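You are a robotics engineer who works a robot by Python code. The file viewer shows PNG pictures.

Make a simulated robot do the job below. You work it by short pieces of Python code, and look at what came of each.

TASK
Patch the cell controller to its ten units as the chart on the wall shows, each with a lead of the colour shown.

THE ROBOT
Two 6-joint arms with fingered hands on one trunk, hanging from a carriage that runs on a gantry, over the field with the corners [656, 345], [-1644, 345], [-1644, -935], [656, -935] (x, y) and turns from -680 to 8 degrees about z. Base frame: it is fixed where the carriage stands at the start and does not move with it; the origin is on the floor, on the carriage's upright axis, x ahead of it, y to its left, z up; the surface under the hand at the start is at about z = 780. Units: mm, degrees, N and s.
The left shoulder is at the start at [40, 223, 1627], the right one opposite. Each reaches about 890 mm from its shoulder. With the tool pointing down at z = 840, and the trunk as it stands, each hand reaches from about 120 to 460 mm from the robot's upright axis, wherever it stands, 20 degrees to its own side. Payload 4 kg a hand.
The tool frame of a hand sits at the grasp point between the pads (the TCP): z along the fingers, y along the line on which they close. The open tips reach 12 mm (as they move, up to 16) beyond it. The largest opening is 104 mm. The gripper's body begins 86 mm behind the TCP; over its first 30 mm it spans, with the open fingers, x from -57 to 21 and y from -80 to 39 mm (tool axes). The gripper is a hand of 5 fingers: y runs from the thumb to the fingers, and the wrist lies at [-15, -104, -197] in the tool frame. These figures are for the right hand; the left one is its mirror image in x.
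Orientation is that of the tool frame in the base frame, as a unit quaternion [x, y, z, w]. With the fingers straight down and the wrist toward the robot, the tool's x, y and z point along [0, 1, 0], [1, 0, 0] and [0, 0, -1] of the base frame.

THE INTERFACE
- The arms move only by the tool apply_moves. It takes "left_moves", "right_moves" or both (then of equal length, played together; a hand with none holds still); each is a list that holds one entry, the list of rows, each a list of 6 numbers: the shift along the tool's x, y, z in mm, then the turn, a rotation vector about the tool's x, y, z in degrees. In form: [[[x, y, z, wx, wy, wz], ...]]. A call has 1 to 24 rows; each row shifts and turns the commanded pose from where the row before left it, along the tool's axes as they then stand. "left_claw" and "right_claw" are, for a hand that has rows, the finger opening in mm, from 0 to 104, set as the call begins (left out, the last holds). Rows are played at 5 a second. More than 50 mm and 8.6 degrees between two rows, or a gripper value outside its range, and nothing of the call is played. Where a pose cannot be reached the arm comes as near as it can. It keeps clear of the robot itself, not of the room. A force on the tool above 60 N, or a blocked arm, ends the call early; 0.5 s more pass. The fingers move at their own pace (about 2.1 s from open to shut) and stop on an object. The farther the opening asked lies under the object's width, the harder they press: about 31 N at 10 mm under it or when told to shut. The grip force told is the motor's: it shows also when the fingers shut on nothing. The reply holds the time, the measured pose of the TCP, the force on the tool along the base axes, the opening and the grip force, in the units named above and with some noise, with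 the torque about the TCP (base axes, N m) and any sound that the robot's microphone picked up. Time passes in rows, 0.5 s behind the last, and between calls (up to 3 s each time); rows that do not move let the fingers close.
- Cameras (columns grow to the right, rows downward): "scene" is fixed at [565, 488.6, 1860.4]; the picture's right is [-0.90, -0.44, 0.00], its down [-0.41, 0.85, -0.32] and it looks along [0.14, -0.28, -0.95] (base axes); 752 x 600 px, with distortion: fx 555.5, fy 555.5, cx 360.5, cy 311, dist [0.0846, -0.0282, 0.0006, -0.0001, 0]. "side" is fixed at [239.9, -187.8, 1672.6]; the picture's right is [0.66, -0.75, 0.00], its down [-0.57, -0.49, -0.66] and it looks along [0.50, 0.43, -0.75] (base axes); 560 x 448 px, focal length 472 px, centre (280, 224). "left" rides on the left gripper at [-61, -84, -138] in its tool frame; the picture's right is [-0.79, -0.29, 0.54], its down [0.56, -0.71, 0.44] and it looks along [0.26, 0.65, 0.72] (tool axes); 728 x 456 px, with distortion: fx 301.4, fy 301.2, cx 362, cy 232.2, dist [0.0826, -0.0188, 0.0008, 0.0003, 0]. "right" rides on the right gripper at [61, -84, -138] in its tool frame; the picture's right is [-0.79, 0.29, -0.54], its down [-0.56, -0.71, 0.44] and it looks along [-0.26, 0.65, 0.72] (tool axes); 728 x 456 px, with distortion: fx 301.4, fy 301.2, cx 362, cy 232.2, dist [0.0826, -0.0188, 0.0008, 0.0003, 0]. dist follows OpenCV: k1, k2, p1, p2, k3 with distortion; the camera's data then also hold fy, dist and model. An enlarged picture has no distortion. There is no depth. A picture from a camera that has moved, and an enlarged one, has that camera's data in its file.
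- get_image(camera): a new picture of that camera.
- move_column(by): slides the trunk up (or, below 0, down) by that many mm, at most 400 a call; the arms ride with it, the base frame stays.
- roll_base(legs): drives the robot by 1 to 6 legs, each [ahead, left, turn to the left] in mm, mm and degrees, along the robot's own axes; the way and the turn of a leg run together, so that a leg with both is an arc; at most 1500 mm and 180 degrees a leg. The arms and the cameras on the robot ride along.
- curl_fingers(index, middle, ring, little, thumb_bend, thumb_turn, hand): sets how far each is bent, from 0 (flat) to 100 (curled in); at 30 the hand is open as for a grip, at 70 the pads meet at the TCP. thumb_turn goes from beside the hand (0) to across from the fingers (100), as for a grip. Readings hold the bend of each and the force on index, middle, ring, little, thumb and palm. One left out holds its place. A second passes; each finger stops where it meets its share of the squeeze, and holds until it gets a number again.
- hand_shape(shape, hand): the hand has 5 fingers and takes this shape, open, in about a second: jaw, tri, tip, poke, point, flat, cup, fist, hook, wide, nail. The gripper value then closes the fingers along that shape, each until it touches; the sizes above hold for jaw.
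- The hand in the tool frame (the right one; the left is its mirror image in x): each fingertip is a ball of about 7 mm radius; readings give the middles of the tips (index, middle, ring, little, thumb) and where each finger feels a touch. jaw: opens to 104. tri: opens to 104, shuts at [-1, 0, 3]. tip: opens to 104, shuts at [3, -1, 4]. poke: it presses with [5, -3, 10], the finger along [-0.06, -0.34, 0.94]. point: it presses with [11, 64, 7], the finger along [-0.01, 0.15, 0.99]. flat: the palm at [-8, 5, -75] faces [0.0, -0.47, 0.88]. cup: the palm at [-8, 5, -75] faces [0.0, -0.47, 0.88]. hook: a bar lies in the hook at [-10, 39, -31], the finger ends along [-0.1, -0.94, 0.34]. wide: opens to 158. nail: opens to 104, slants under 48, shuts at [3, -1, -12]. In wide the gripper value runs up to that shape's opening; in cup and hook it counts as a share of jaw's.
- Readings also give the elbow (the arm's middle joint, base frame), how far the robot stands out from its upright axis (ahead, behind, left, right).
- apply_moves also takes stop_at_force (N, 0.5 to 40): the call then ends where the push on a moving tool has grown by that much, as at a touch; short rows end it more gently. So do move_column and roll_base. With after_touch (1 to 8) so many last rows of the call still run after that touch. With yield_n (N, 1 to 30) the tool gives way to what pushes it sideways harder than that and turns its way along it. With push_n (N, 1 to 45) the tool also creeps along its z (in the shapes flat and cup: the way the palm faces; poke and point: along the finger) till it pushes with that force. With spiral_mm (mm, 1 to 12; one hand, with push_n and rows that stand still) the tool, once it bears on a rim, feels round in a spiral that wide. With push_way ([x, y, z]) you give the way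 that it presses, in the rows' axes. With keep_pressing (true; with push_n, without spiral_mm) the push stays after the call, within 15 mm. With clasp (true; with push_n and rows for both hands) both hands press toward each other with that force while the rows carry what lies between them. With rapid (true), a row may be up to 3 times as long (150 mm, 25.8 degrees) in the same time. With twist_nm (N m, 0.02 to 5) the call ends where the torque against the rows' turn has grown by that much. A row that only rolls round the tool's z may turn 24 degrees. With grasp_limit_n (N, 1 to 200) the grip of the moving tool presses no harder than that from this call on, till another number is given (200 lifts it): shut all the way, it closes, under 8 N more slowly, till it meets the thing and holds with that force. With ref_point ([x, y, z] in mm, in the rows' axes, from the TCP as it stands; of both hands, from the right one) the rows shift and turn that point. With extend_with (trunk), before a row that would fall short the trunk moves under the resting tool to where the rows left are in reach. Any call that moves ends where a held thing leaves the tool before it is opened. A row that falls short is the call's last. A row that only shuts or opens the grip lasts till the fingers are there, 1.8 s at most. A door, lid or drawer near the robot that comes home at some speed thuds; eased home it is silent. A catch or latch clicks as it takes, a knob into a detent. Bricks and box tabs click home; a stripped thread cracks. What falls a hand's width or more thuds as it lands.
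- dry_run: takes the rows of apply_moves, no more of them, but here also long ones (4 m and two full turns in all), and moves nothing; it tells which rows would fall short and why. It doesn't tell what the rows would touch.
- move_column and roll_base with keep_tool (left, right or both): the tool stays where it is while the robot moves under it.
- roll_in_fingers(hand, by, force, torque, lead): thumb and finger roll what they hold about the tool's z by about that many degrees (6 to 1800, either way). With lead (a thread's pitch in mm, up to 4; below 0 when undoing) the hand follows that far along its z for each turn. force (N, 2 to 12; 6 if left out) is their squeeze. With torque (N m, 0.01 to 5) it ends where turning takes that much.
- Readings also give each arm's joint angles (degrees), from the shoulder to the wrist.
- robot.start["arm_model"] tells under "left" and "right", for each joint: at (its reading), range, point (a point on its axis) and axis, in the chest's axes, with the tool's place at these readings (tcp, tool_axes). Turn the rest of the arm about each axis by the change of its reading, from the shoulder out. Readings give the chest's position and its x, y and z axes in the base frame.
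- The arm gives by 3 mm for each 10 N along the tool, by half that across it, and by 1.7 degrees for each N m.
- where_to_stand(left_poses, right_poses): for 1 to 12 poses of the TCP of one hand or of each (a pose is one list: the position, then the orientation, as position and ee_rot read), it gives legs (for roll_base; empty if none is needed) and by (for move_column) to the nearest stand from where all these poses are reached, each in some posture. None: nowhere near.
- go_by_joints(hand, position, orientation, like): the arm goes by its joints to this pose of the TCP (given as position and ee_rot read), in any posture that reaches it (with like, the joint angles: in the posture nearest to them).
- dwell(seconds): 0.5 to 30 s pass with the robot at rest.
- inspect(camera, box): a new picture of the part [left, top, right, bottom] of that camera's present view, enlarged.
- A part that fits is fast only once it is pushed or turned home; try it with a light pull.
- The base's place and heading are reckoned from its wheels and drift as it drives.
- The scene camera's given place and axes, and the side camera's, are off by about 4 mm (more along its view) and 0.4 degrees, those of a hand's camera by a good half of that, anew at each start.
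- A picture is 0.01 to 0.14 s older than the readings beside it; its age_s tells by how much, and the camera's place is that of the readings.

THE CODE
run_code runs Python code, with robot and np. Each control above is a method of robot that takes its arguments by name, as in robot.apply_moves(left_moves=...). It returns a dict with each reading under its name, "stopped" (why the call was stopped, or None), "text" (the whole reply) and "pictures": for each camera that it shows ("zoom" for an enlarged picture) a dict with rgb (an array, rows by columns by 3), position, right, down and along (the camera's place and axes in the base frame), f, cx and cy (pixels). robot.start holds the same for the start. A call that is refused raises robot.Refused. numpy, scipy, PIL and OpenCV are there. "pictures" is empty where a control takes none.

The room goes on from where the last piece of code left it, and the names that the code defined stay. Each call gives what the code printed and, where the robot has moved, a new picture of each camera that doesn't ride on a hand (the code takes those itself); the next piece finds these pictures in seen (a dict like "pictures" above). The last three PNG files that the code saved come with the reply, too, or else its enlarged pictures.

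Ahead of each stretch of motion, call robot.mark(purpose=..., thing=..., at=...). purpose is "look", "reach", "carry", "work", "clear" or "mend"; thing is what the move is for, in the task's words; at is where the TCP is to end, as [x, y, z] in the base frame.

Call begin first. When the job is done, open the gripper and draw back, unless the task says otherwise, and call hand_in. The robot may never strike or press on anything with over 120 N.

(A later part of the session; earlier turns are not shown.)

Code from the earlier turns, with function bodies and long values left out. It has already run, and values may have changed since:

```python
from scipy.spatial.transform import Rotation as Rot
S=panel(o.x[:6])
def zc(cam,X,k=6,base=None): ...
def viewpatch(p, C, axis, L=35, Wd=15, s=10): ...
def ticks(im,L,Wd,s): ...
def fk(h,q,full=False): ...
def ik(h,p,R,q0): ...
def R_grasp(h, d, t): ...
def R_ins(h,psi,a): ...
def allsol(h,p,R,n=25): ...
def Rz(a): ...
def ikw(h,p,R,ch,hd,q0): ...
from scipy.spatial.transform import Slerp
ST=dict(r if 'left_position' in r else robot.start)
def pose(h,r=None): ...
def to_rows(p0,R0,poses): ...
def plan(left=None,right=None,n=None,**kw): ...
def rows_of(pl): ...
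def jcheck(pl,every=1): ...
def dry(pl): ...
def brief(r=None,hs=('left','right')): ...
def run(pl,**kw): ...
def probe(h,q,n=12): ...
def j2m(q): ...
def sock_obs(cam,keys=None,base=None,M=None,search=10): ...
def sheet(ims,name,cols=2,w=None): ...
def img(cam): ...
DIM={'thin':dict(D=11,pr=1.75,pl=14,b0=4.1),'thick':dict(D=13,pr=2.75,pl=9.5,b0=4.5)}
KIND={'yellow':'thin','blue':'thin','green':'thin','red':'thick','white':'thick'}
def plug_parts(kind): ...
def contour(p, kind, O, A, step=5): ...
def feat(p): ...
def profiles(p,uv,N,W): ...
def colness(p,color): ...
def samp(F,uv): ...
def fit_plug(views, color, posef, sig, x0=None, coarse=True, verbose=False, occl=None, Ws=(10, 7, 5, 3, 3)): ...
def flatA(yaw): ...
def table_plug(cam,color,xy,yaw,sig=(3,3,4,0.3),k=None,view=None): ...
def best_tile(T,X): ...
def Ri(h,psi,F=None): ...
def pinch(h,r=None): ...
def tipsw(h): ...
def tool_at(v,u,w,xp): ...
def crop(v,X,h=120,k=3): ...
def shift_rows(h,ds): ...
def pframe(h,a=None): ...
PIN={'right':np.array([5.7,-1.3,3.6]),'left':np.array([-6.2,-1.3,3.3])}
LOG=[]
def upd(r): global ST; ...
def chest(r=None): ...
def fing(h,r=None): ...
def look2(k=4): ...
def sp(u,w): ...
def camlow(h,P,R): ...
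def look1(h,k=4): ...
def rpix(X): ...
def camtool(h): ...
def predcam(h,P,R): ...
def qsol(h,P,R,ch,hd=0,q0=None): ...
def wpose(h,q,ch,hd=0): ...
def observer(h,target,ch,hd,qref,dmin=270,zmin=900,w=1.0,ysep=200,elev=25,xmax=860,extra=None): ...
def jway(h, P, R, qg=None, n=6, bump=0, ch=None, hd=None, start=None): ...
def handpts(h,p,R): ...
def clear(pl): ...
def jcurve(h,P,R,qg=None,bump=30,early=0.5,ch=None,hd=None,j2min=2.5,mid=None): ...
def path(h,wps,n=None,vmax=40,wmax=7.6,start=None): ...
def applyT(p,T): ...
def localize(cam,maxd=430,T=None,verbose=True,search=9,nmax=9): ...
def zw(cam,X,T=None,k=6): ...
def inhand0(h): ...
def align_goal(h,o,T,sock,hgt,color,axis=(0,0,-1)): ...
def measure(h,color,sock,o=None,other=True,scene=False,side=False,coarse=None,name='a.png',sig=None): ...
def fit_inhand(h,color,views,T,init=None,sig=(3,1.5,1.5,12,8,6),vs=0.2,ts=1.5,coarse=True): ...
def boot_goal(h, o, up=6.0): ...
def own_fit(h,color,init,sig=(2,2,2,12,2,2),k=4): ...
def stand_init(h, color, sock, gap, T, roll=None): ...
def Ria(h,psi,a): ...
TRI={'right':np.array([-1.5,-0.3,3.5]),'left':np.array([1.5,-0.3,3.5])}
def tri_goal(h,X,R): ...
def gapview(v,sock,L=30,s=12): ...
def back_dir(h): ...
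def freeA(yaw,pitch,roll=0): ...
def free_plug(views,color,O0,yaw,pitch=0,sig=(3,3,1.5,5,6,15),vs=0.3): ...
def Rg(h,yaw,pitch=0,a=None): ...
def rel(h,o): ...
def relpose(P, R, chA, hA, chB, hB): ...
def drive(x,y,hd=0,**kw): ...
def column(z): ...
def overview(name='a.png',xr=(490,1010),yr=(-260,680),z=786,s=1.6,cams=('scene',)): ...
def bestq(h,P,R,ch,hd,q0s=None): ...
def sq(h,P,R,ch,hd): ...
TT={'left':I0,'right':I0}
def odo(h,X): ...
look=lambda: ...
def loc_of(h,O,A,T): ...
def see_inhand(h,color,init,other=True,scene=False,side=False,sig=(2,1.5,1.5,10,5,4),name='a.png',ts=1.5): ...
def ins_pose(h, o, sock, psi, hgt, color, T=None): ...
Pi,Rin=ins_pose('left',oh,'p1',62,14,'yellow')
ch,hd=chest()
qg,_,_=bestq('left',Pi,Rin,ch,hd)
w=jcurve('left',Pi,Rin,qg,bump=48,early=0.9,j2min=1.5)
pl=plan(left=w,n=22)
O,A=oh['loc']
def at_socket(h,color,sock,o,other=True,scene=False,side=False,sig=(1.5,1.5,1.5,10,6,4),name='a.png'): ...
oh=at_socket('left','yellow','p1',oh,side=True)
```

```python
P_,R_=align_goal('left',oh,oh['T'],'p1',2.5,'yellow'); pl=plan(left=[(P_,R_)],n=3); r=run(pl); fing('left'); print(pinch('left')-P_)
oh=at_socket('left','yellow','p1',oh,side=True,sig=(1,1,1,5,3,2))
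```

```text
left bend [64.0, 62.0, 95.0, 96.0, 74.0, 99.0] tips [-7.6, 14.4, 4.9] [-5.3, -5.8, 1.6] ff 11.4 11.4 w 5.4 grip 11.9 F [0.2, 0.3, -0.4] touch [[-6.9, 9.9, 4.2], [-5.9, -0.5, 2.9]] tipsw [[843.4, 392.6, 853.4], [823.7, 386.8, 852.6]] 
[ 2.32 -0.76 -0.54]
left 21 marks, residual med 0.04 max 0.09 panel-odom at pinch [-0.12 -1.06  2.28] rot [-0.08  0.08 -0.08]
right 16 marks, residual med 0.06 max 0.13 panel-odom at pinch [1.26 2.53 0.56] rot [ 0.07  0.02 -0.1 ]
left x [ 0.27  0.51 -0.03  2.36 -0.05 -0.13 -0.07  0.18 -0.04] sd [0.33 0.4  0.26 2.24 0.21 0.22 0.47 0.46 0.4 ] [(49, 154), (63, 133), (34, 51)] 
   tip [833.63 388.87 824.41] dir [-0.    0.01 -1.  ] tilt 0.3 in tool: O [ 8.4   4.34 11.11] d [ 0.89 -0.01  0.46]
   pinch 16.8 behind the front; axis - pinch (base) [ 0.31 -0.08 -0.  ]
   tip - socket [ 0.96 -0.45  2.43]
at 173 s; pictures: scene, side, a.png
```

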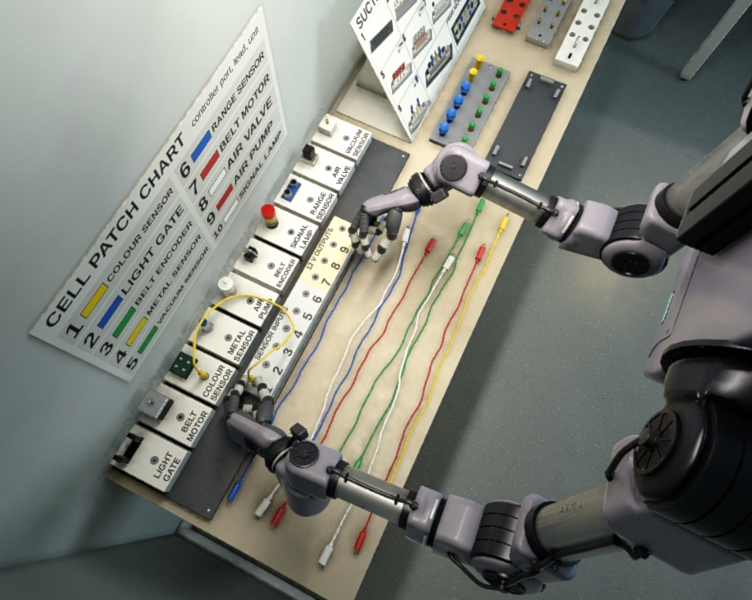

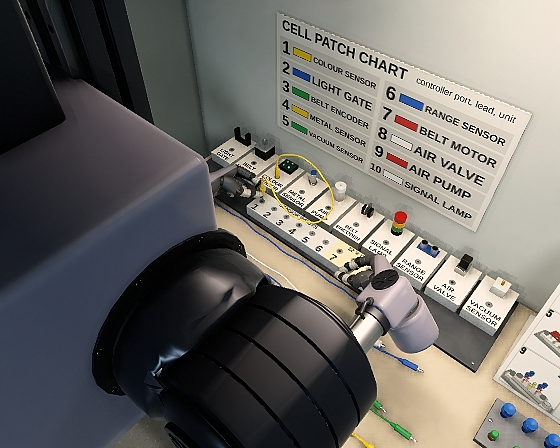

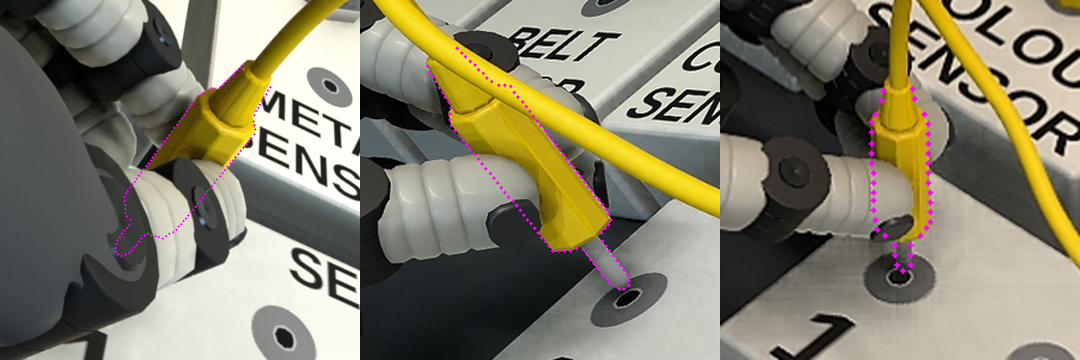

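```python
robot.mark(purpose='work',thing='yellow lead plug into port 1',at=[829,388,842])
z0=pinch('left')
r=upd(robot.apply_moves(left_moves=shift_rows('left',[[-1.0,0.45,-1.0],[-0.2,0,-2],[0,0,-3],[0,0,-3],[0,0,-2.5]]),stop_at_force=7)); fing('left'); print(pinch('left')-z0, r['left_finger forces'])
oh=at_socket('left','yellow','p1',oh,side=True,sig=(3,1,1,5,4,3))
```

```text
left bend [63.0, 62.0, 95.0, 96.0, 74.0, 98.0] tips [-7.6, 14.4, 4.9] [-5.5, -5.9, 1.2] ff 11.6 11.5 w 5.4 grip 11.2 F [0.3, 0.1, 3.9] touch [[-6.2, 9.2, 3.9], [-5.9, 0.1, 2.7]] tipsw [[841.1, 394.8, 844.0], [821.2, 389.1, 843.5]] 
[-2.32  2.2  -9.39] [11.6, 0.1, 0.1, 0.0, 11.5, 0.0]
left 22 marks, residual med 0.05 max 0.11 panel-odom at pinch [-0.26 -2.17  1.4 ] rot [-0.06  0.17 -0.09]
right 15 marks, residual med 0.06 max 0.12 panel-odom at pinch [0.99 2.45 0.41] rot [ 0.07  0.04 -0.09]
left x [-0.83 -1.31 -0.69 -0.54  0.43  1.6   0.55  0.04  0.07] sd [0.36 0.43 0.26 1.93 0.27 0.29 0.48 0.45 0.41] [(43, 158), (56, 131), (32, 50)] 
   tip [832.5  388.96 815.11] dir [-0.03 -0.01 -1.  ] tilt 1.6 in tool: O [ 7.19  4.92 11.65] d [ 0.89 -0.04  0.46]
   pinch 16.1 behind the front; axis - pinch (base) [ 1.82 -0.61 -0.04]
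   tip - socket [-0.17 -0.36 -6.87]
at 174 s; pictures: scene, side, a.png
```

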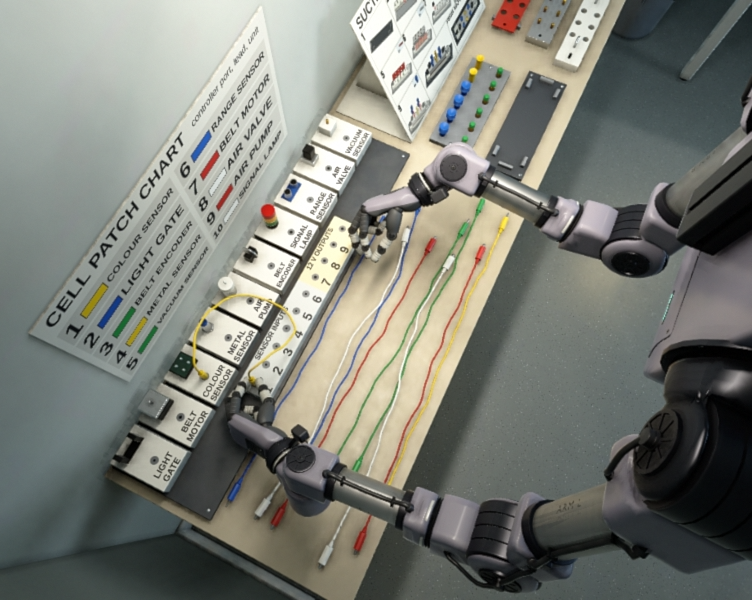

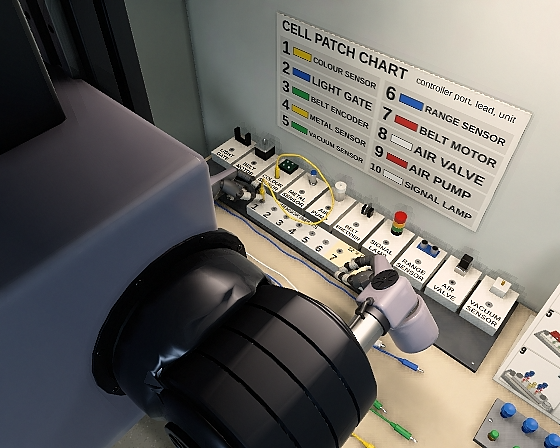

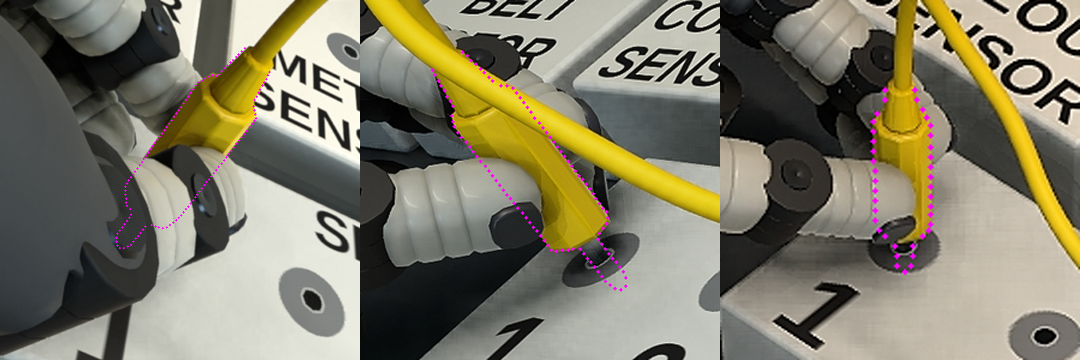

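```python
def regrip_plan(h,sock,psi,gap,up=21,a=10,n=None):
    T=TT[h]; X=T[0].T@(S[sock]+[0,0,gap+up]-T[1]); R1=T[0].T@Ria(h,psi,a); P1=tri_goal(h,X,R1); P0_,R0=pinch(h),pose(h)[1]
    y=R0[:,1]; Pm=P0_+y*((X-P0_)@y+R0.T.dot(R0@PIN[h])[1]-TRI[h][1])
    return plan(**{h:[(P1*0.15+Pm*0.85,Rot.from_matrix(R0).as_matrix()),(P1,R1)]},n=n),P1,R1
pl,P1,R1=regrip_plan('left','p1',58,7.1)
p0,R0=pose('left'); y=R0[:,1]
pl['left']=[(p0+y*1.5,R0),(p0+y*3.5,R0)]+pl['left']
dry(pl); clear(pl)
for p,R in pl['left']: print((R.T@(odo('left',S['p1']+[0,0,26])-p)).round(1),end=' ')
```

```text
left 11 rows; end q [  9.  -4.  80. -20. -52.  42.] margin 19 err 0.0 min|q6| 27 max step 22
  dry: every row is in reach
left fingertips at the last pose, as now bent (base frame): [[849.0, 391.0, 848.0], [843.0, 407.0, 846.0], [806.0, 415.0, 902.0], [794.0, 427.0, 905.0], [831.0, 381.0, 850.0]]
  left lowest 806 lowest over panel 806 max x 872 y 291..551
[-9.6  4.1  2.9] [-9.6  2.1  2.9] [-7.5 -0.8  2.2] [-5.8 -1.8  2.5] [-4.4 -2.5  3. ] [-3.4 -2.9  3.5] [-2.4 -2.9  4. ] [-1.5 -2.6  4.4] [-0.4 -2.   4.8] [ 1.  -1.   5.3] [ 1.9 -0.4  5.6]
at 174 s; pictures: scene, side
```

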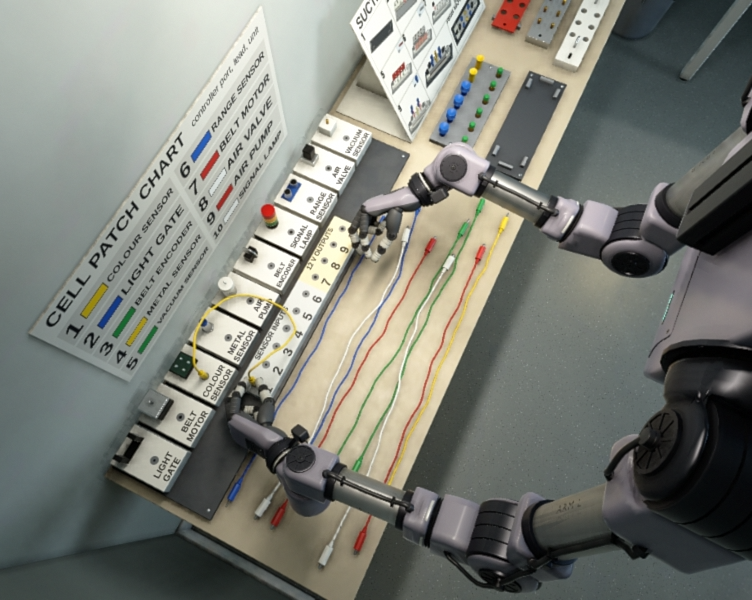

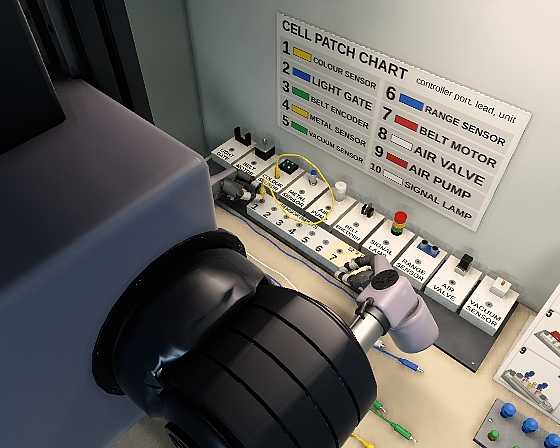

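```python
def regrip_plan(h,sock,psi,gap,up=21,a=10,n=None):
    T=TT[h]; X=T[0].T@(S[sock]+[0,0,gap+up]-T[1]); R1=T[0].T@Ria(h,psi,a); p0,R0=pose(h); l0=R0.T@(X-p0); l1=TRI[h]
    ang=np.degrees(Rot.from_matrix(R0.T@R1).magnitude()); n=n or max(int(np.ceil(ang/6.0)),3)
    sl=Slerp([0,1],Rot.from_matrix(np.array([R0,R1]))); out=[]
    for f in (0.35,0.8):
        l=l0.copy(); l[1]+=(l1[1]-l0[1])*f; out.append((X-R0@l,R0))
    w=np.ones(n); w[0]=w[-1]=0.6
    for t in np.cumsum(w)/w.sum():
        t=min(t,1); R=sl(t).as_matrix(); l=l0+(l1-l0)*t; l[1]=l1[1]; out.append((X-R@l,R))
    return {h:out},X
pl,Xg=regrip_plan('left','p1',58,7.1); jcheck(pl)
robot.mark(purpose='work',thing='press yellow plug home in port 1',at=[float(v) for v in pl['left'][-1][0]])
r=run(pl,left_claw=24); fing('left')
def standing(h,color,sock,gap,other=True,side=False,scene=False,name='a.png'):
    oh_='right' if h=='left' else 'left'; TT[h]=localize(h,T=TT[h],verbose=False) or TT[h]; T=TT[h]; C=S[sock]+[0,0,gap+12]
    vs=[zw(h,C,T,4)]
    if other: vs.append(zw(oh_,C,TT[oh_],6))
    if side: vs.append(zw('side',C))
    if scene: vs.append(zw('scene',C))
    vs=[v for v in vs if v is not None]
    p,R=pose(h); X=T[0].T@(S[sock]+[0,0,gap+21]-T[1]); d=X-(p+R@TRI[h]); print('socket axis - grip centre',d.round(1))
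    sheet([crop(vs[0],C,220,1)]+[gapview(v,sock,L=44,s=8) for v in vs[1:]],name,4); return d
d=standing('left','yellow','p1',7.1,side=True)
```

```text
left 11 rows; end q [  9.  -4.  80. -20. -52.  42.] margin 19 err 0.0 min|q6| 27 max step 21
  left bend [61.0, 61.0, 95.0, 96.0, 59.0, 100.0] tips [-7.2, 20.1, 4.2] [0.3, -20.8, 1.8] ff 0.0 0.1 w 26.7 grip 0.1 F [0.0, 0.2, -0.6] touch [] tipsw [[853.6, 394.7, 847.5], [815.0, 379.2, 847.0]] 
socket axis - grip centre [0.4 0.7 1.9]
at 177 s; pictures: scene, side, a.png
```

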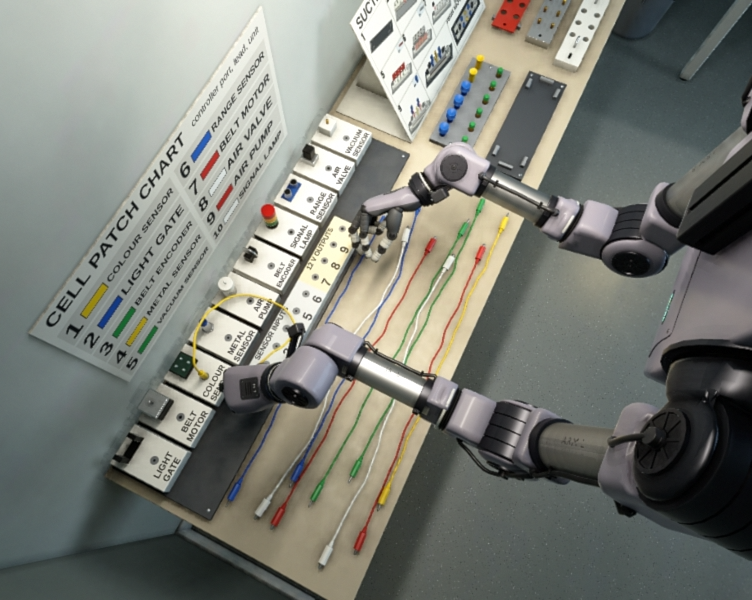

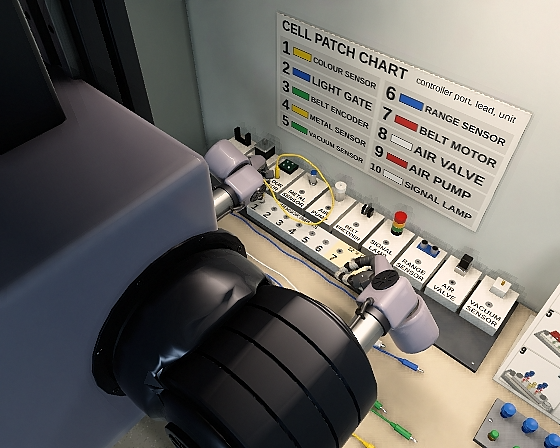

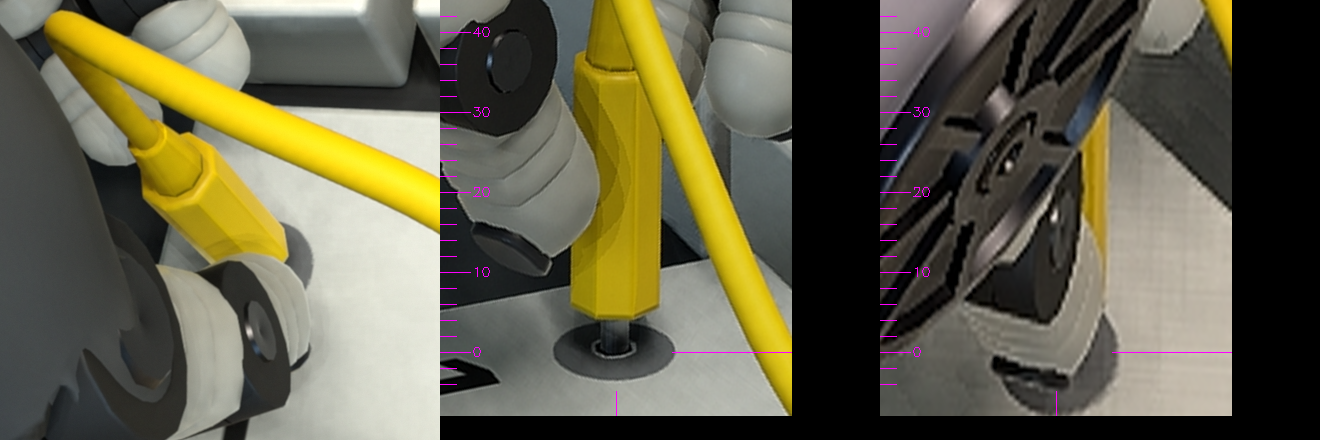

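```python
def f5(h,r=None):
    r=r or ST; print(' ',h,'t %.1f'%r['time_s'],'w',r[h+'_gripper_width'],'ff',r[h+'_finger forces'],'F',r[h+'_force'],'grip pt',(pose(h)[0]+pose(h)[1]@TRI[h]).round(1),[l for l in r['text'].split('\n') if not l.startswith(('time_s','left','right','trunk travel','robot x','stands out','chest '))])
r=upd(robot.apply_moves(left_moves=shift_rows('left',[d,[0,0,0],[0,0,0],[0,0,0]]),left_claw=0,grasp_limit_n=28)); f5('left')
r=upd(robot.apply_moves(left_moves=shift_rows('left',[[0,0,-4]]*4),stop_at_force=30)); f5('left')
v=zw('right',S['p1']+[0,0,12],TT['right'],6); sheet([gapview(v,'p1',L=44,s=8)],'a.png')
```

```text
left t 178.4 w 1.9 ff [1.2, 1.0, 0.0, 0.0, 1.9, 0.0] F [0.3, 0.7, 1.0] grip pt [834.  391.2 851.2] []
  left t 179.7 w 2.3 ff [14.9, 16.7, 0.1, 0.1, 36.0, 0.0] F [-8.5, -3.7, 25.9] grip pt [836.  392.  846.8] []
at 180 s; pictures: scene, side, a.png
```

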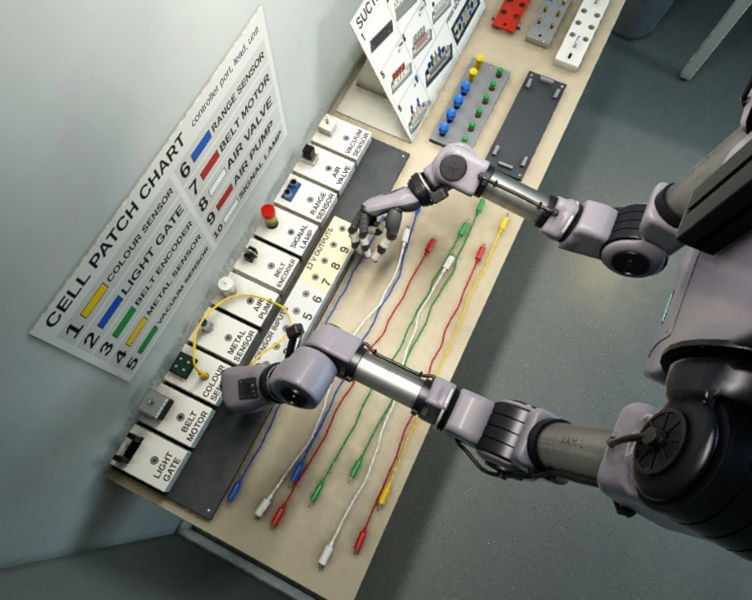

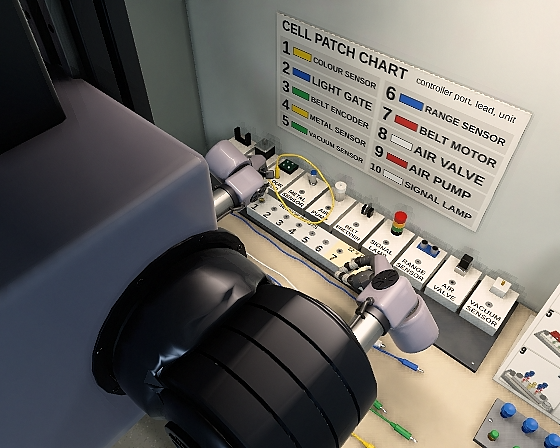

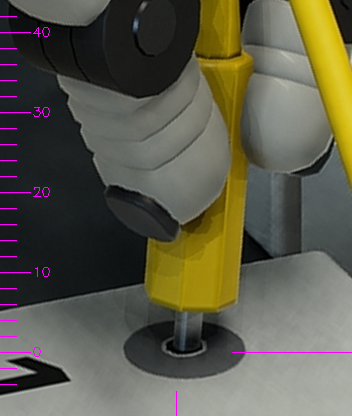

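```python
print(odo('left',S['p1']))
r=upd(robot.apply_moves(left_moves=shift_rows('left',[[-2,-0.7,0],[-2,-0.7,0]]))); f5('left')
v=zw('right',S['p1']+[0,0,12],TT['right'],6); sheet([gapview(v,'p1',L=44,s=8)],'a.png')
```

```text
[832.22 391.84 819.66]
  left t 180.4 w 2.4 ff [16.3, 17.1, 0.1, 0.0, 31.4, 0.0] F [-0.3, -0.8, 21.5] grip pt [834.3 392.3 847. ] []
at 180 s; pictures: scene, side, a.png
```

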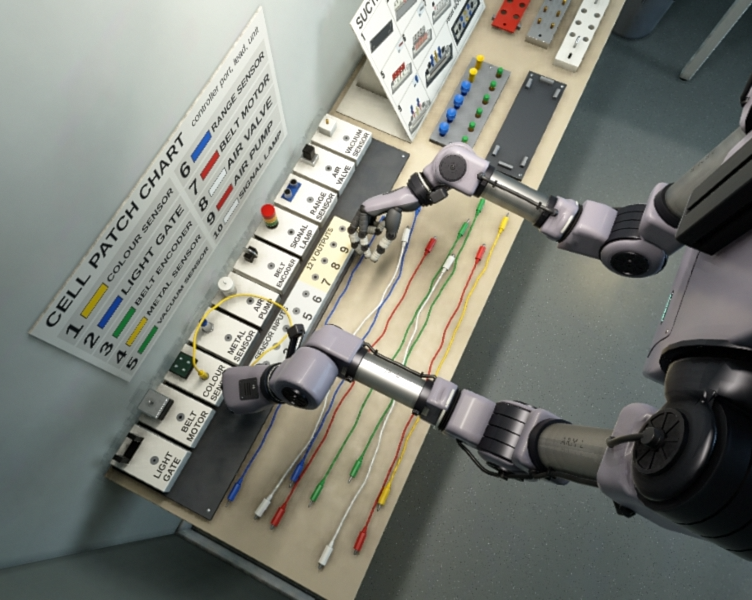

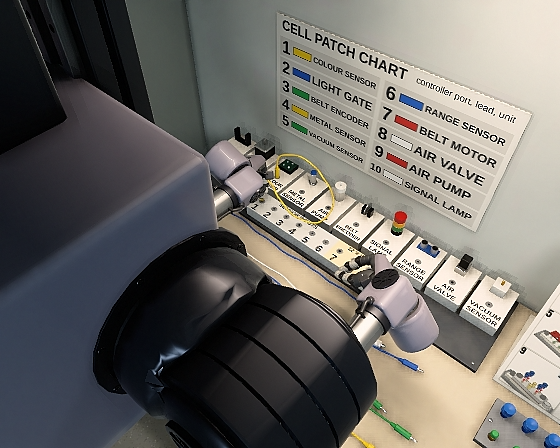

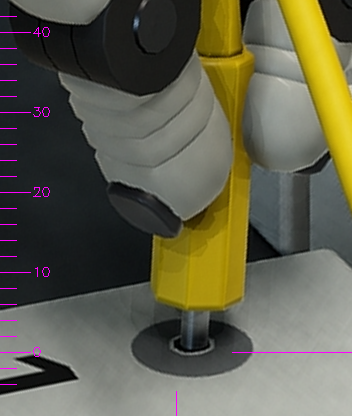

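```python
r=upd(robot.apply_moves(left_moves=shift_rows('left',[[-0.5,-0.25,-2]]*3),stop_at_force=11)); f5('left')
v=zw('right',S['p1']+[0,0,12],TT['right'],6); sheet([gapview(v,'p1',L=44,s=8)],'a.png')
```

```text
left t 181.5 w 2.4 ff [18.5, 20.0, 0.0, 0.1, 30.9, 0.1] F [-1.7, -1.2, 20.9] grip pt [833.5 391.6 839.8] []
at 182 s; pictures: scene, side, a.png
```

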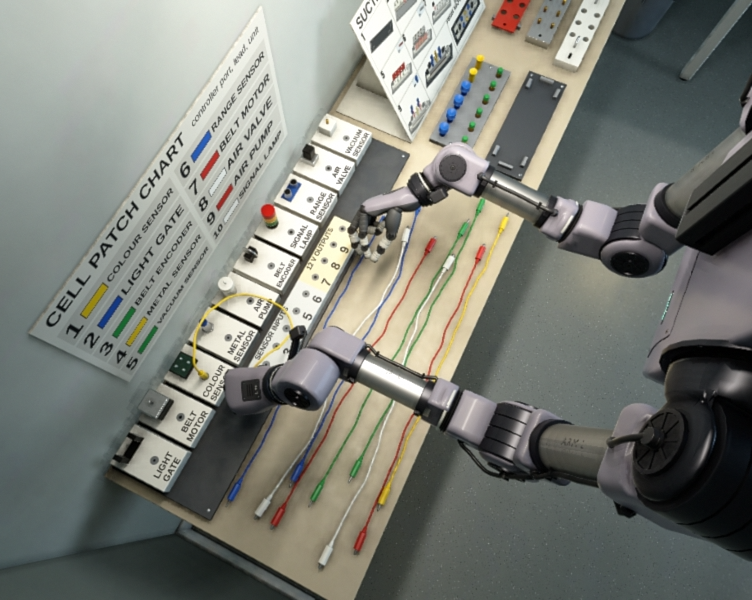

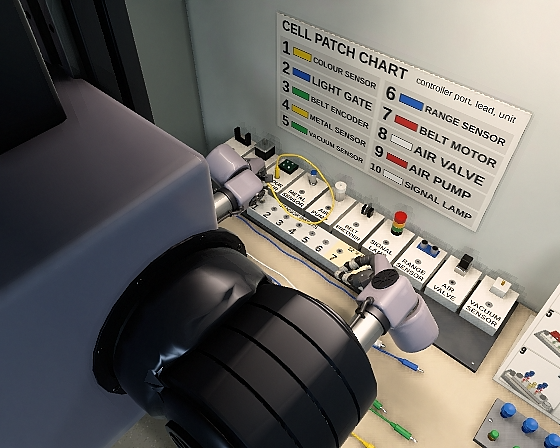

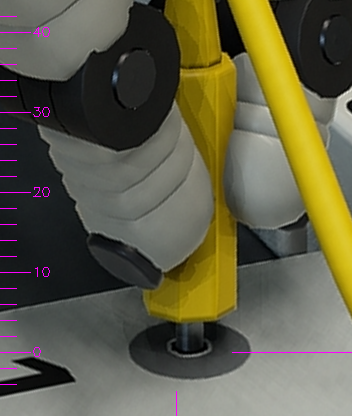

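```python
for r_ in LOG[-5:]+[LOG[i] for i in (49,50,51,52,53,55,56)]:
    print('%.1f'%r_['time_s'],r_['left_gripper_width'],r_['left_bend'],[r_['left_fingertips'][i] for i in (0,1,4)],r_.get('left_touch'),r_['left_finger forces'],r_['left_force'],r_['left_ft_torque'],r_['left_position'],[l for l in r_['text'].split('\n') if not l.startswith(('time_s','left','right','trunk travel','robot x','stands out','chest '))])
sheet([zw('left',S['p1']+[0,0,25],TT['left'],4),zw('right',S['p1']+[0,0,25],TT['right'],6)],'a.png')
```

```text
177.2 26.7 [61.0, 61.0, 95.0, 96.0, 59.0, 100.0] [[-7.2, 20.1, 4.2], [10.4, 19.4, 4.4], [0.3, -20.8, 1.8]] None [0.0, 0.1, 0.1, 0.1, 0.1, 0.0] [0.0, 0.2, -0.6] [-0.02, 0.01, -0.01] [832.4, 390.4, 849.6] []
178.4 1.9 [69.0, 70.0, 95.0, 96.0, 67.0, 100.0] [[-5.8, 7.7, 4.9], [10.2, 5.6, 4.7], [-0.3, -15.3, 4.8]] [[-2.2, 2.5, 3.5], [6.2, 1.0, 4.9], None, None, [-0.1, -7.4, 4.5]] [1.2, 1.0, 0.0, 0.0, 1.9, 0.0] [0.3, 0.7, 1.0] [-0.01, 0.0, 0.0] [834.6, 390.5, 854.9] []
179.7 2.3 [71.0, 71.0, 100.0, 100.0, 67.0, 100.0] [[-5.6, 6.9, 3.3], [10.2, 4.9, 3.4], [-0.8, -10.6, 1.3]] [[-2.7, 3.0, 1.4], [6.5, 2.2, 7.7], None, None, [0.4, -6.7, 2.7]] [14.9, 16.7, 0.1, 0.1, 36.0, 0.0] [-8.5, -3.7, 25.9] [0.03, 0.1, 0.0] [836.6, 391.3, 850.5] []
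180.4 2.4 [70.0, 71.0, 100.0, 100.0, 67.0, 100.0] [[-6.3, 6.3, 4.1], [10.8, 5.7, 3.0], [-0.1, -9.9, 2.2]] [[-3.3, 2.4, 2.9], [6.2, 3.0, 8.0], None, None, [-0.9, -5.8, 2.5]] [16.3, 17.1, 0.1, 0.0, 31.4, 0.0] [-0.3, -0.8, 21.5] [0.03, 0.0, 0.03] [834.8, 391.6, 850.7] []
181.5 2.4 [70.0, 70.0, 100.0, 100.0, 67.0, 100.0] [[-6.3, 6.3, 4.1], [10.8, 5.7, 3.0], [-0.3, -8.8, 1.7]] [[-2.8, 3.2, 3.6], [5.9, 3.2, 8.0], None, None, [0.1, -5.6, 2.0]] [18.5, 20.0, 0.0, 0.1, 30.9, 0.1] [-1.7, -1.2, 20.9] [0.1, -0.01, -0.01] [834.0, 390.9, 843.5] []
116.3 21.9 [60.0, 60.0, 95.0, 96.0, 61.0, 100.0] [[-7.5, 20.1, 4.0], [10.1, 18.5, 4.1], [-0.2, -19.7, 2.9]] None [0.1, 0.0, 0.1, 0.0, 0.0, 0.0] [0.3, 0.6, -0.6] [0.0, -0.01, -0.01] [923.4, 421.3, 873.0] []
117.5 21.9 [60.0, 60.0, 95.0, 96.0, 61.0, 100.0] [[-7.5, 20.1, 4.0], [10.1, 18.5, 4.1], [-0.2, -19.7, 2.9]] None [0.0, 0.0, 0.1, 0.0, 0.0, 0.0] [0.7, -0.1, 0.3] [-0.01, -0.01, -0.01] [923.0, 421.1, 847.9] []
119.6 0.7 [69.0, 70.0, 100.0, 100.0, 68.0, 100.0] [[-4.9, 6.6, 5.2], [9.6, 7.0, 4.1], [0.7, -10.5, 3.2]] [[-2.7, 5.0, 4.3], [5.7, 5.8, 7.6], None, None, [1.7, -4.9, 3.1]] [10.1, 10.7, 0.0, 0.1, 17.0, 0.0] [0.0, -0.2, 0.0] [0.02, 0.01, 0.0] [923.0, 421.4, 847.9] []
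122.0 0.1 [71.0, 70.0, 100.0, 100.0, 68.0, 100.0] [[-5.7, 2.6, 2.7], [9.8, 6.8, 3.3], [-0.9, -9.5, 2.8]] [[-3.0, 1.9, 0.8], [5.2, 4.1, 6.2], None, None, [1.7, -6.5, 3.6]] [13.4, 19.3, 0.0, 0.0, 23.0, 0.0] [-1.1, -0.7, 3.6] [0.08, -0.02, 0.03] [924.9, 420.2, 846.8] ["stopped in row 10 (left hand): the force on the tool changed by as much as was asked; the commanded pose now lies on the row's line, as far along as the tool got"]
124.1 0.1 [73.0, 71.0, 100.0, 100.0, 69.0, 100.0] [[-5.2, -2.8, 1.2], [9.7, 6.0, 1.7], [-0.9, -6.9, 2.4]] [None, [9.6, 1.2, 1.7], None, None, None] [0.1, 20.3, 0.0, 0.1, 0.1, 0.1] [3.3, -3.7, 17.6] [0.04, 0.19, 0.01] [931.4, 417.8, 832.4] ['heard: snap']
128.2 1.7 [70.0, 70.0, 99.0, 100.0, 68.0, 100.0] [[-6.1, 3.7, 3.6], [10.6, 8.1, 3.9], [-0.2, -11.9, 2.9]] [[-1.9, 3.5, 3.1], [6.0, 4.4, 4.1], None, None, [2.4, -5.7, 3.1]] [5.3, 5.8, 0.0, 0.0, 7.9, 0.0] [1.2, 0.0, 0.1] [0.04, 0.02, -0.01] [925.3, 418.5, 841.9] []
129.6 1.7 [70.0, 70.0, 100.0, 100.0, 67.0, 100.0] [[-6.1, 3.7, 3.6], [10.6, 8.1, 3.9], [-0.2, -11.9, 2.9]] [[-2.3, 1.8, 2.2], [6.7, 3.5, 2.8], None, None, [2.1, -5.7, 2.1]] [6.8, 8.2, 0.0, 0.0, 10.5, 0.1] [1.1, -0.2, 0.3] [-0.02, -0.03, -0.02] [924.9, 418.2, 841.9] ["stopped in row 4 (left hand): the force on the tool changed by as much as was asked; the commanded pose now lies on the row's line, as far along as the tool got"]
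at 182 s; pictures: a.png
```

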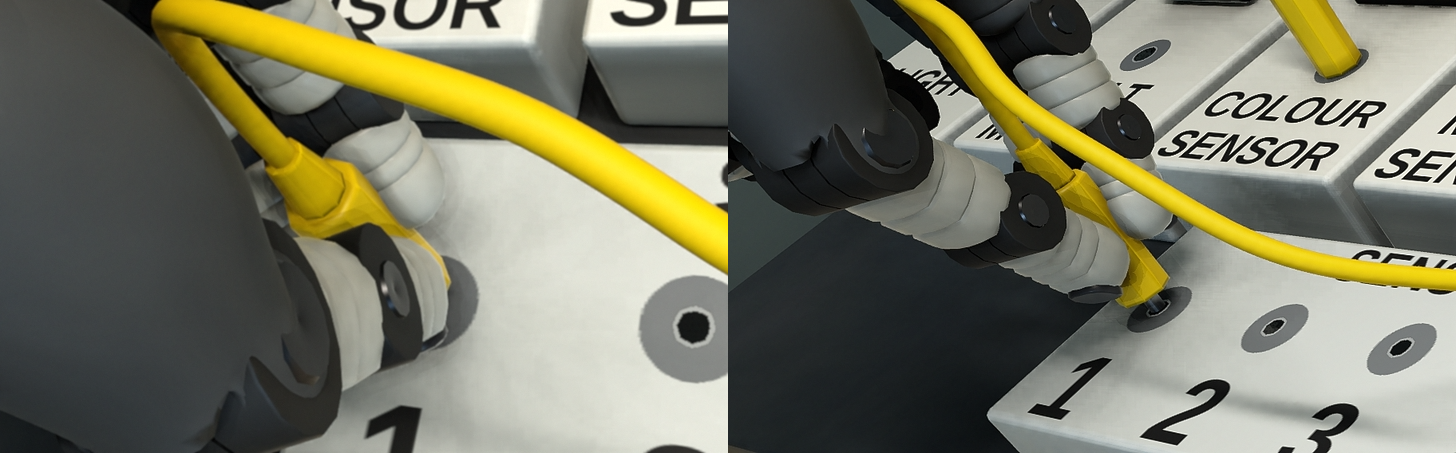

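```python
robot.mark(purpose='mend',thing='press yellow plug home in port 1',at=[832,391,864])
r=upd(robot.apply_moves(left_moves=shift_rows('left',[[1.0,0.5,4],[0.5,0.2,3.5]]))); f5('left')
TT['left']=localize('left',T=TT['left'],verbose=True) or TT['left']
T=TT['left']; X=odo('left',S['p1']+[0,0,6+30+7]); R1=T[0].T@Ria('left',58,2)
pl=plan(left=[(pinch('left')+[0,0,4],pose('left')[1]),(tri_goal('left',X,R1),R1)],n=5); r=run(pl,left_claw=16); f5('left')
TT['left']=localize('left',T=TT['left'],verbose=True) or TT['left']; TT['right']=localize('right',T=TT['right']) or TT['right']
print(odo('left',S['p1']+[0,0,43]), r['left_fingertips'])
v=zw('right',S['p1']+[0,0,25],TT['right'],6); sheet([crop(zw('left',S['p1']+[0,0,35],TT['left'],4),S['p1']+[0,0,35],220,1),gapview(v,'p1',L=56,s=7)],'a.png')
```

```text
left t 182.2 w 1.5 ff [18.8, 19.6, 0.1, 0.0, 27.3, 0.0] F [0.3, 0.0, 8.5] grip pt [831.  390.7 839.9] []
left 18 marks, residual med 0.04 max 0.13 panel-odom at pinch [ 0.11 -1.67  2.07] rot [-0.06  0.01 -0.03]
  left t 183.8 w 16.2 ff [0.0, 0.1, 0.0, 0.0, 0.0, 0.0] F [-0.5, -0.4, -0.7] grip pt [830.3 388.6 858.2] []
left 18 marks, residual med 0.05 max 0.13 panel-odom at pinch [ 1.27 -0.37  1.19] rot [-0.03  0.06  0.03]
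right 17 marks, residual med 0.07 max 0.15 panel-odom at pinch [-0.48  2.15  0.61] rot [ 0.12 -0.04 -0.02]
[831.4  389.68 863.79] [[-7.0, 14.7, 4.1], [10.8, 15.9, 3.9], [25.8, -6.9, -55.7], [41.6, -9.9, -61.7], [0.3, -16.2, 2.8]]
at 184 s; pictures: scene, side, a.png
```

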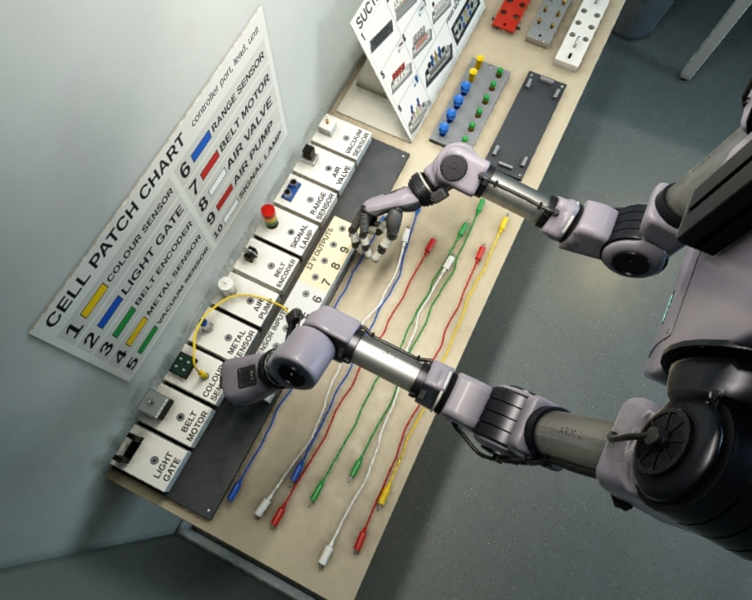

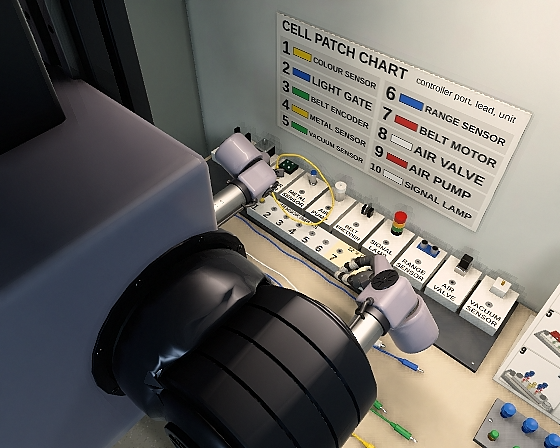

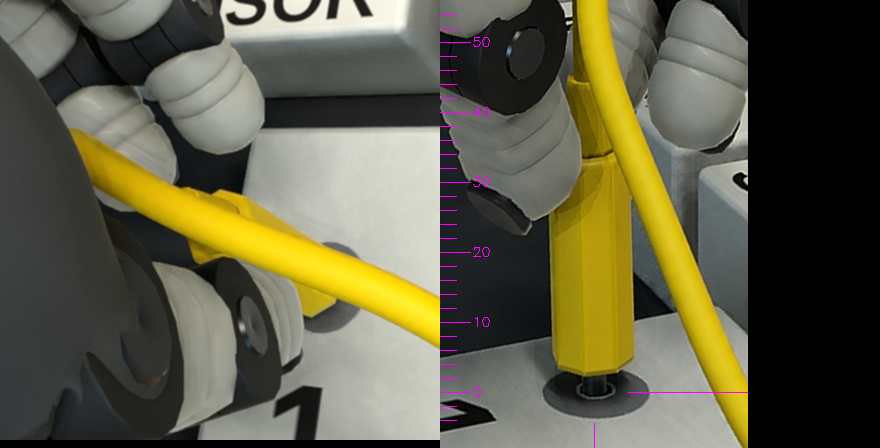

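```python
r=upd(robot.apply_moves(left_moves=shift_rows('left',[[1.1,1.1,5.0],[0,0,0],[0,0,0],[0,0,0],[0,0,0]]),left_claw=0,grasp_limit_n=20)); f5('left')
print([r['left_fingertips'][i] for i in (0,1,4)],r.get('left_touch'))
def gv(h,sock,L=56):
    oh_='right' if h=='left' else 'left'; TT[oh_]=localize(oh_,T=TT[oh_],verbose=False) or TT[oh_]
    v=zw(oh_,S[sock]+[0,0,22],TT[oh_],6); sheet([crop(zw(h,S[sock]+[0,0,30],TT[h],4),S[sock]+[0,0,30],220,1)]+([gapview(v,sock,L=L,s=7)] if v is not None else []),'a.png')
gv('left','p1')
```

```text
left t 185.3 w 0.0 ff [6.7, 0.0, 0.0, 0.1, 8.9, 0.1] F [-1.3, -2.9, 1.2] grip pt [830.3 389.2 861.7] []
[[-4.8, 0.5, 3.0], [10.3, -0.6, 1.1], [1.0, -4.1, 1.8]] [[-0.9, 2.3, 4.7], None, None, None, [2.6, 0.3, 3.2]]
at 186 s; pictures: scene, side, a.png
```

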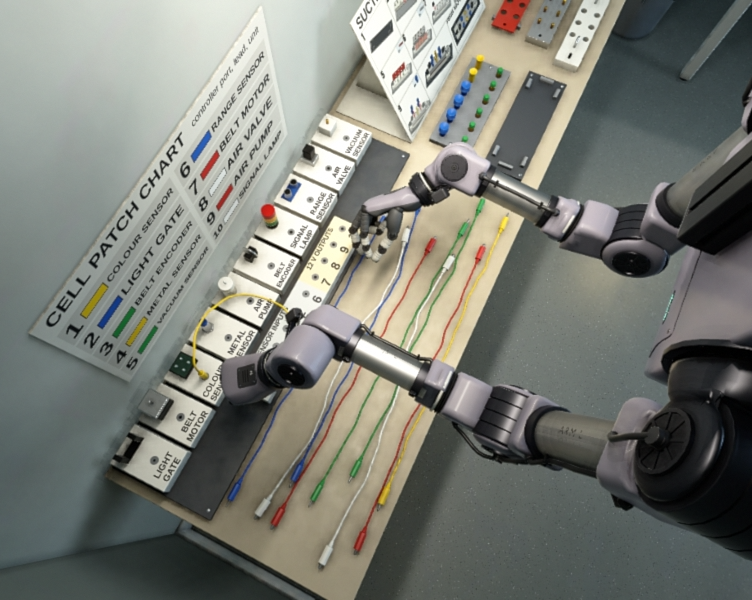

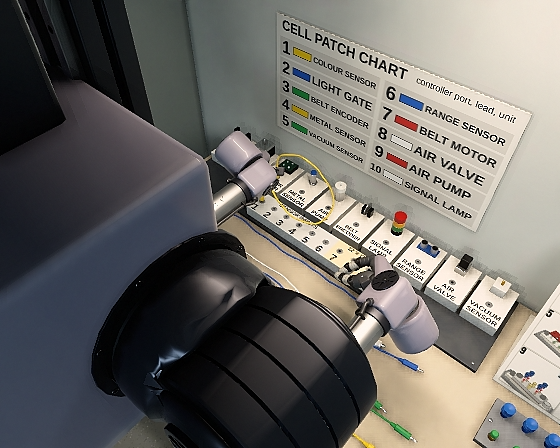

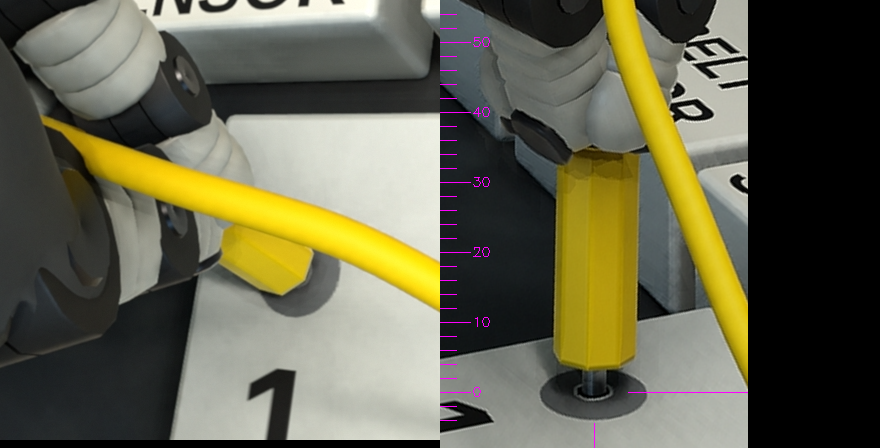

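```python
robot.mark(purpose='work',thing='press yellow plug home in port 1',at=[831,389,858])
r=upd(robot.apply_moves(left_moves=shift_rows('left',[[-0.3,-0.8,-3]]+[[-0.3,-0.15,-3]]*4),stop_at_force=30)); f5('left')
print([r['left_fingertips'][i] for i in (0,1,4)],r.get('left_touch')); gv('left','p1')
```

```text
left t 187.2 w 0.0 ff [0.0, 0.1, 0.0, 0.0, 28.3, 0.0] F [-7.3, -5.3, 19.2] grip pt [830.2 387.7 859.1] []
[[-5.1, -2.9, 2.1], [10.0, -2.2, 0.1], [1.9, -3.2, 1.6]] [None, None, None, None, [2.9, -0.9, 4.1]]
at 187 s; pictures: scene, side, a.png
```

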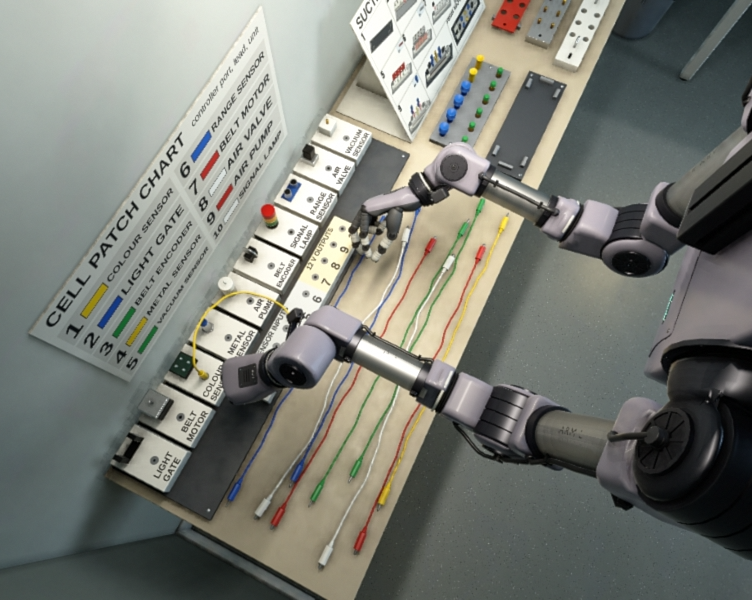

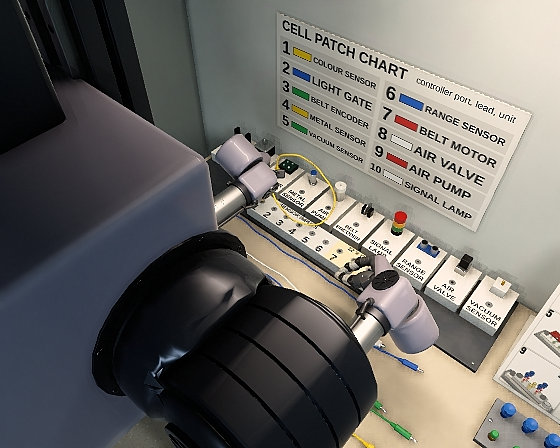

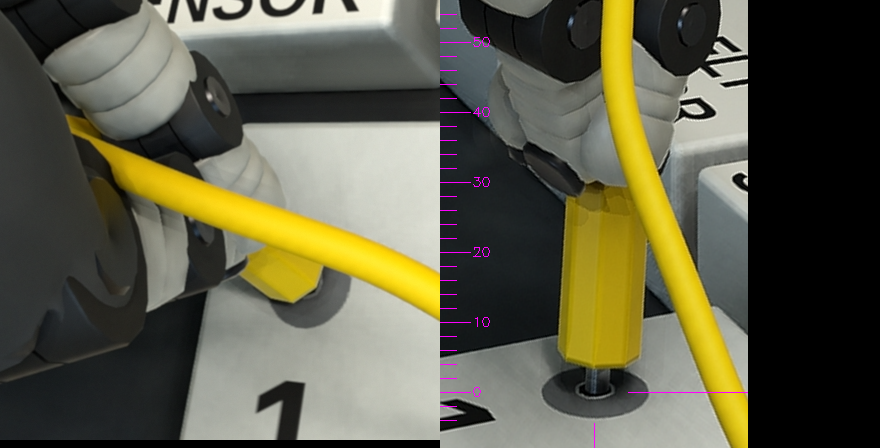

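```python
r=upd(robot.apply_moves(left_moves=shift_rows('left',[[-1.5,-1.1,-0.7],[-1.5,-1.1,-0.7]]))); f5('left')
print([r['left_fingertips'][i] for i in (0,1,4)],r.get('left_touch')); gv('left','p1')
```

```text
left t 188.1 w 0.0 ff [0.0, 15.1, 0.0, 0.0, 23.6, 0.1] F [-4.7, -3.8, 22.3] grip pt [829.9 388.2 857.9] []
[[-5.1, -2.9, 2.1], [10.0, -2.2, 0.1], [1.9, -3.2, 1.6]] [None, [5.8, 0.0, 3.7], None, None, [2.0, -1.1, 4.6]]
at 188 s; pictures: scene, side, a.png
```

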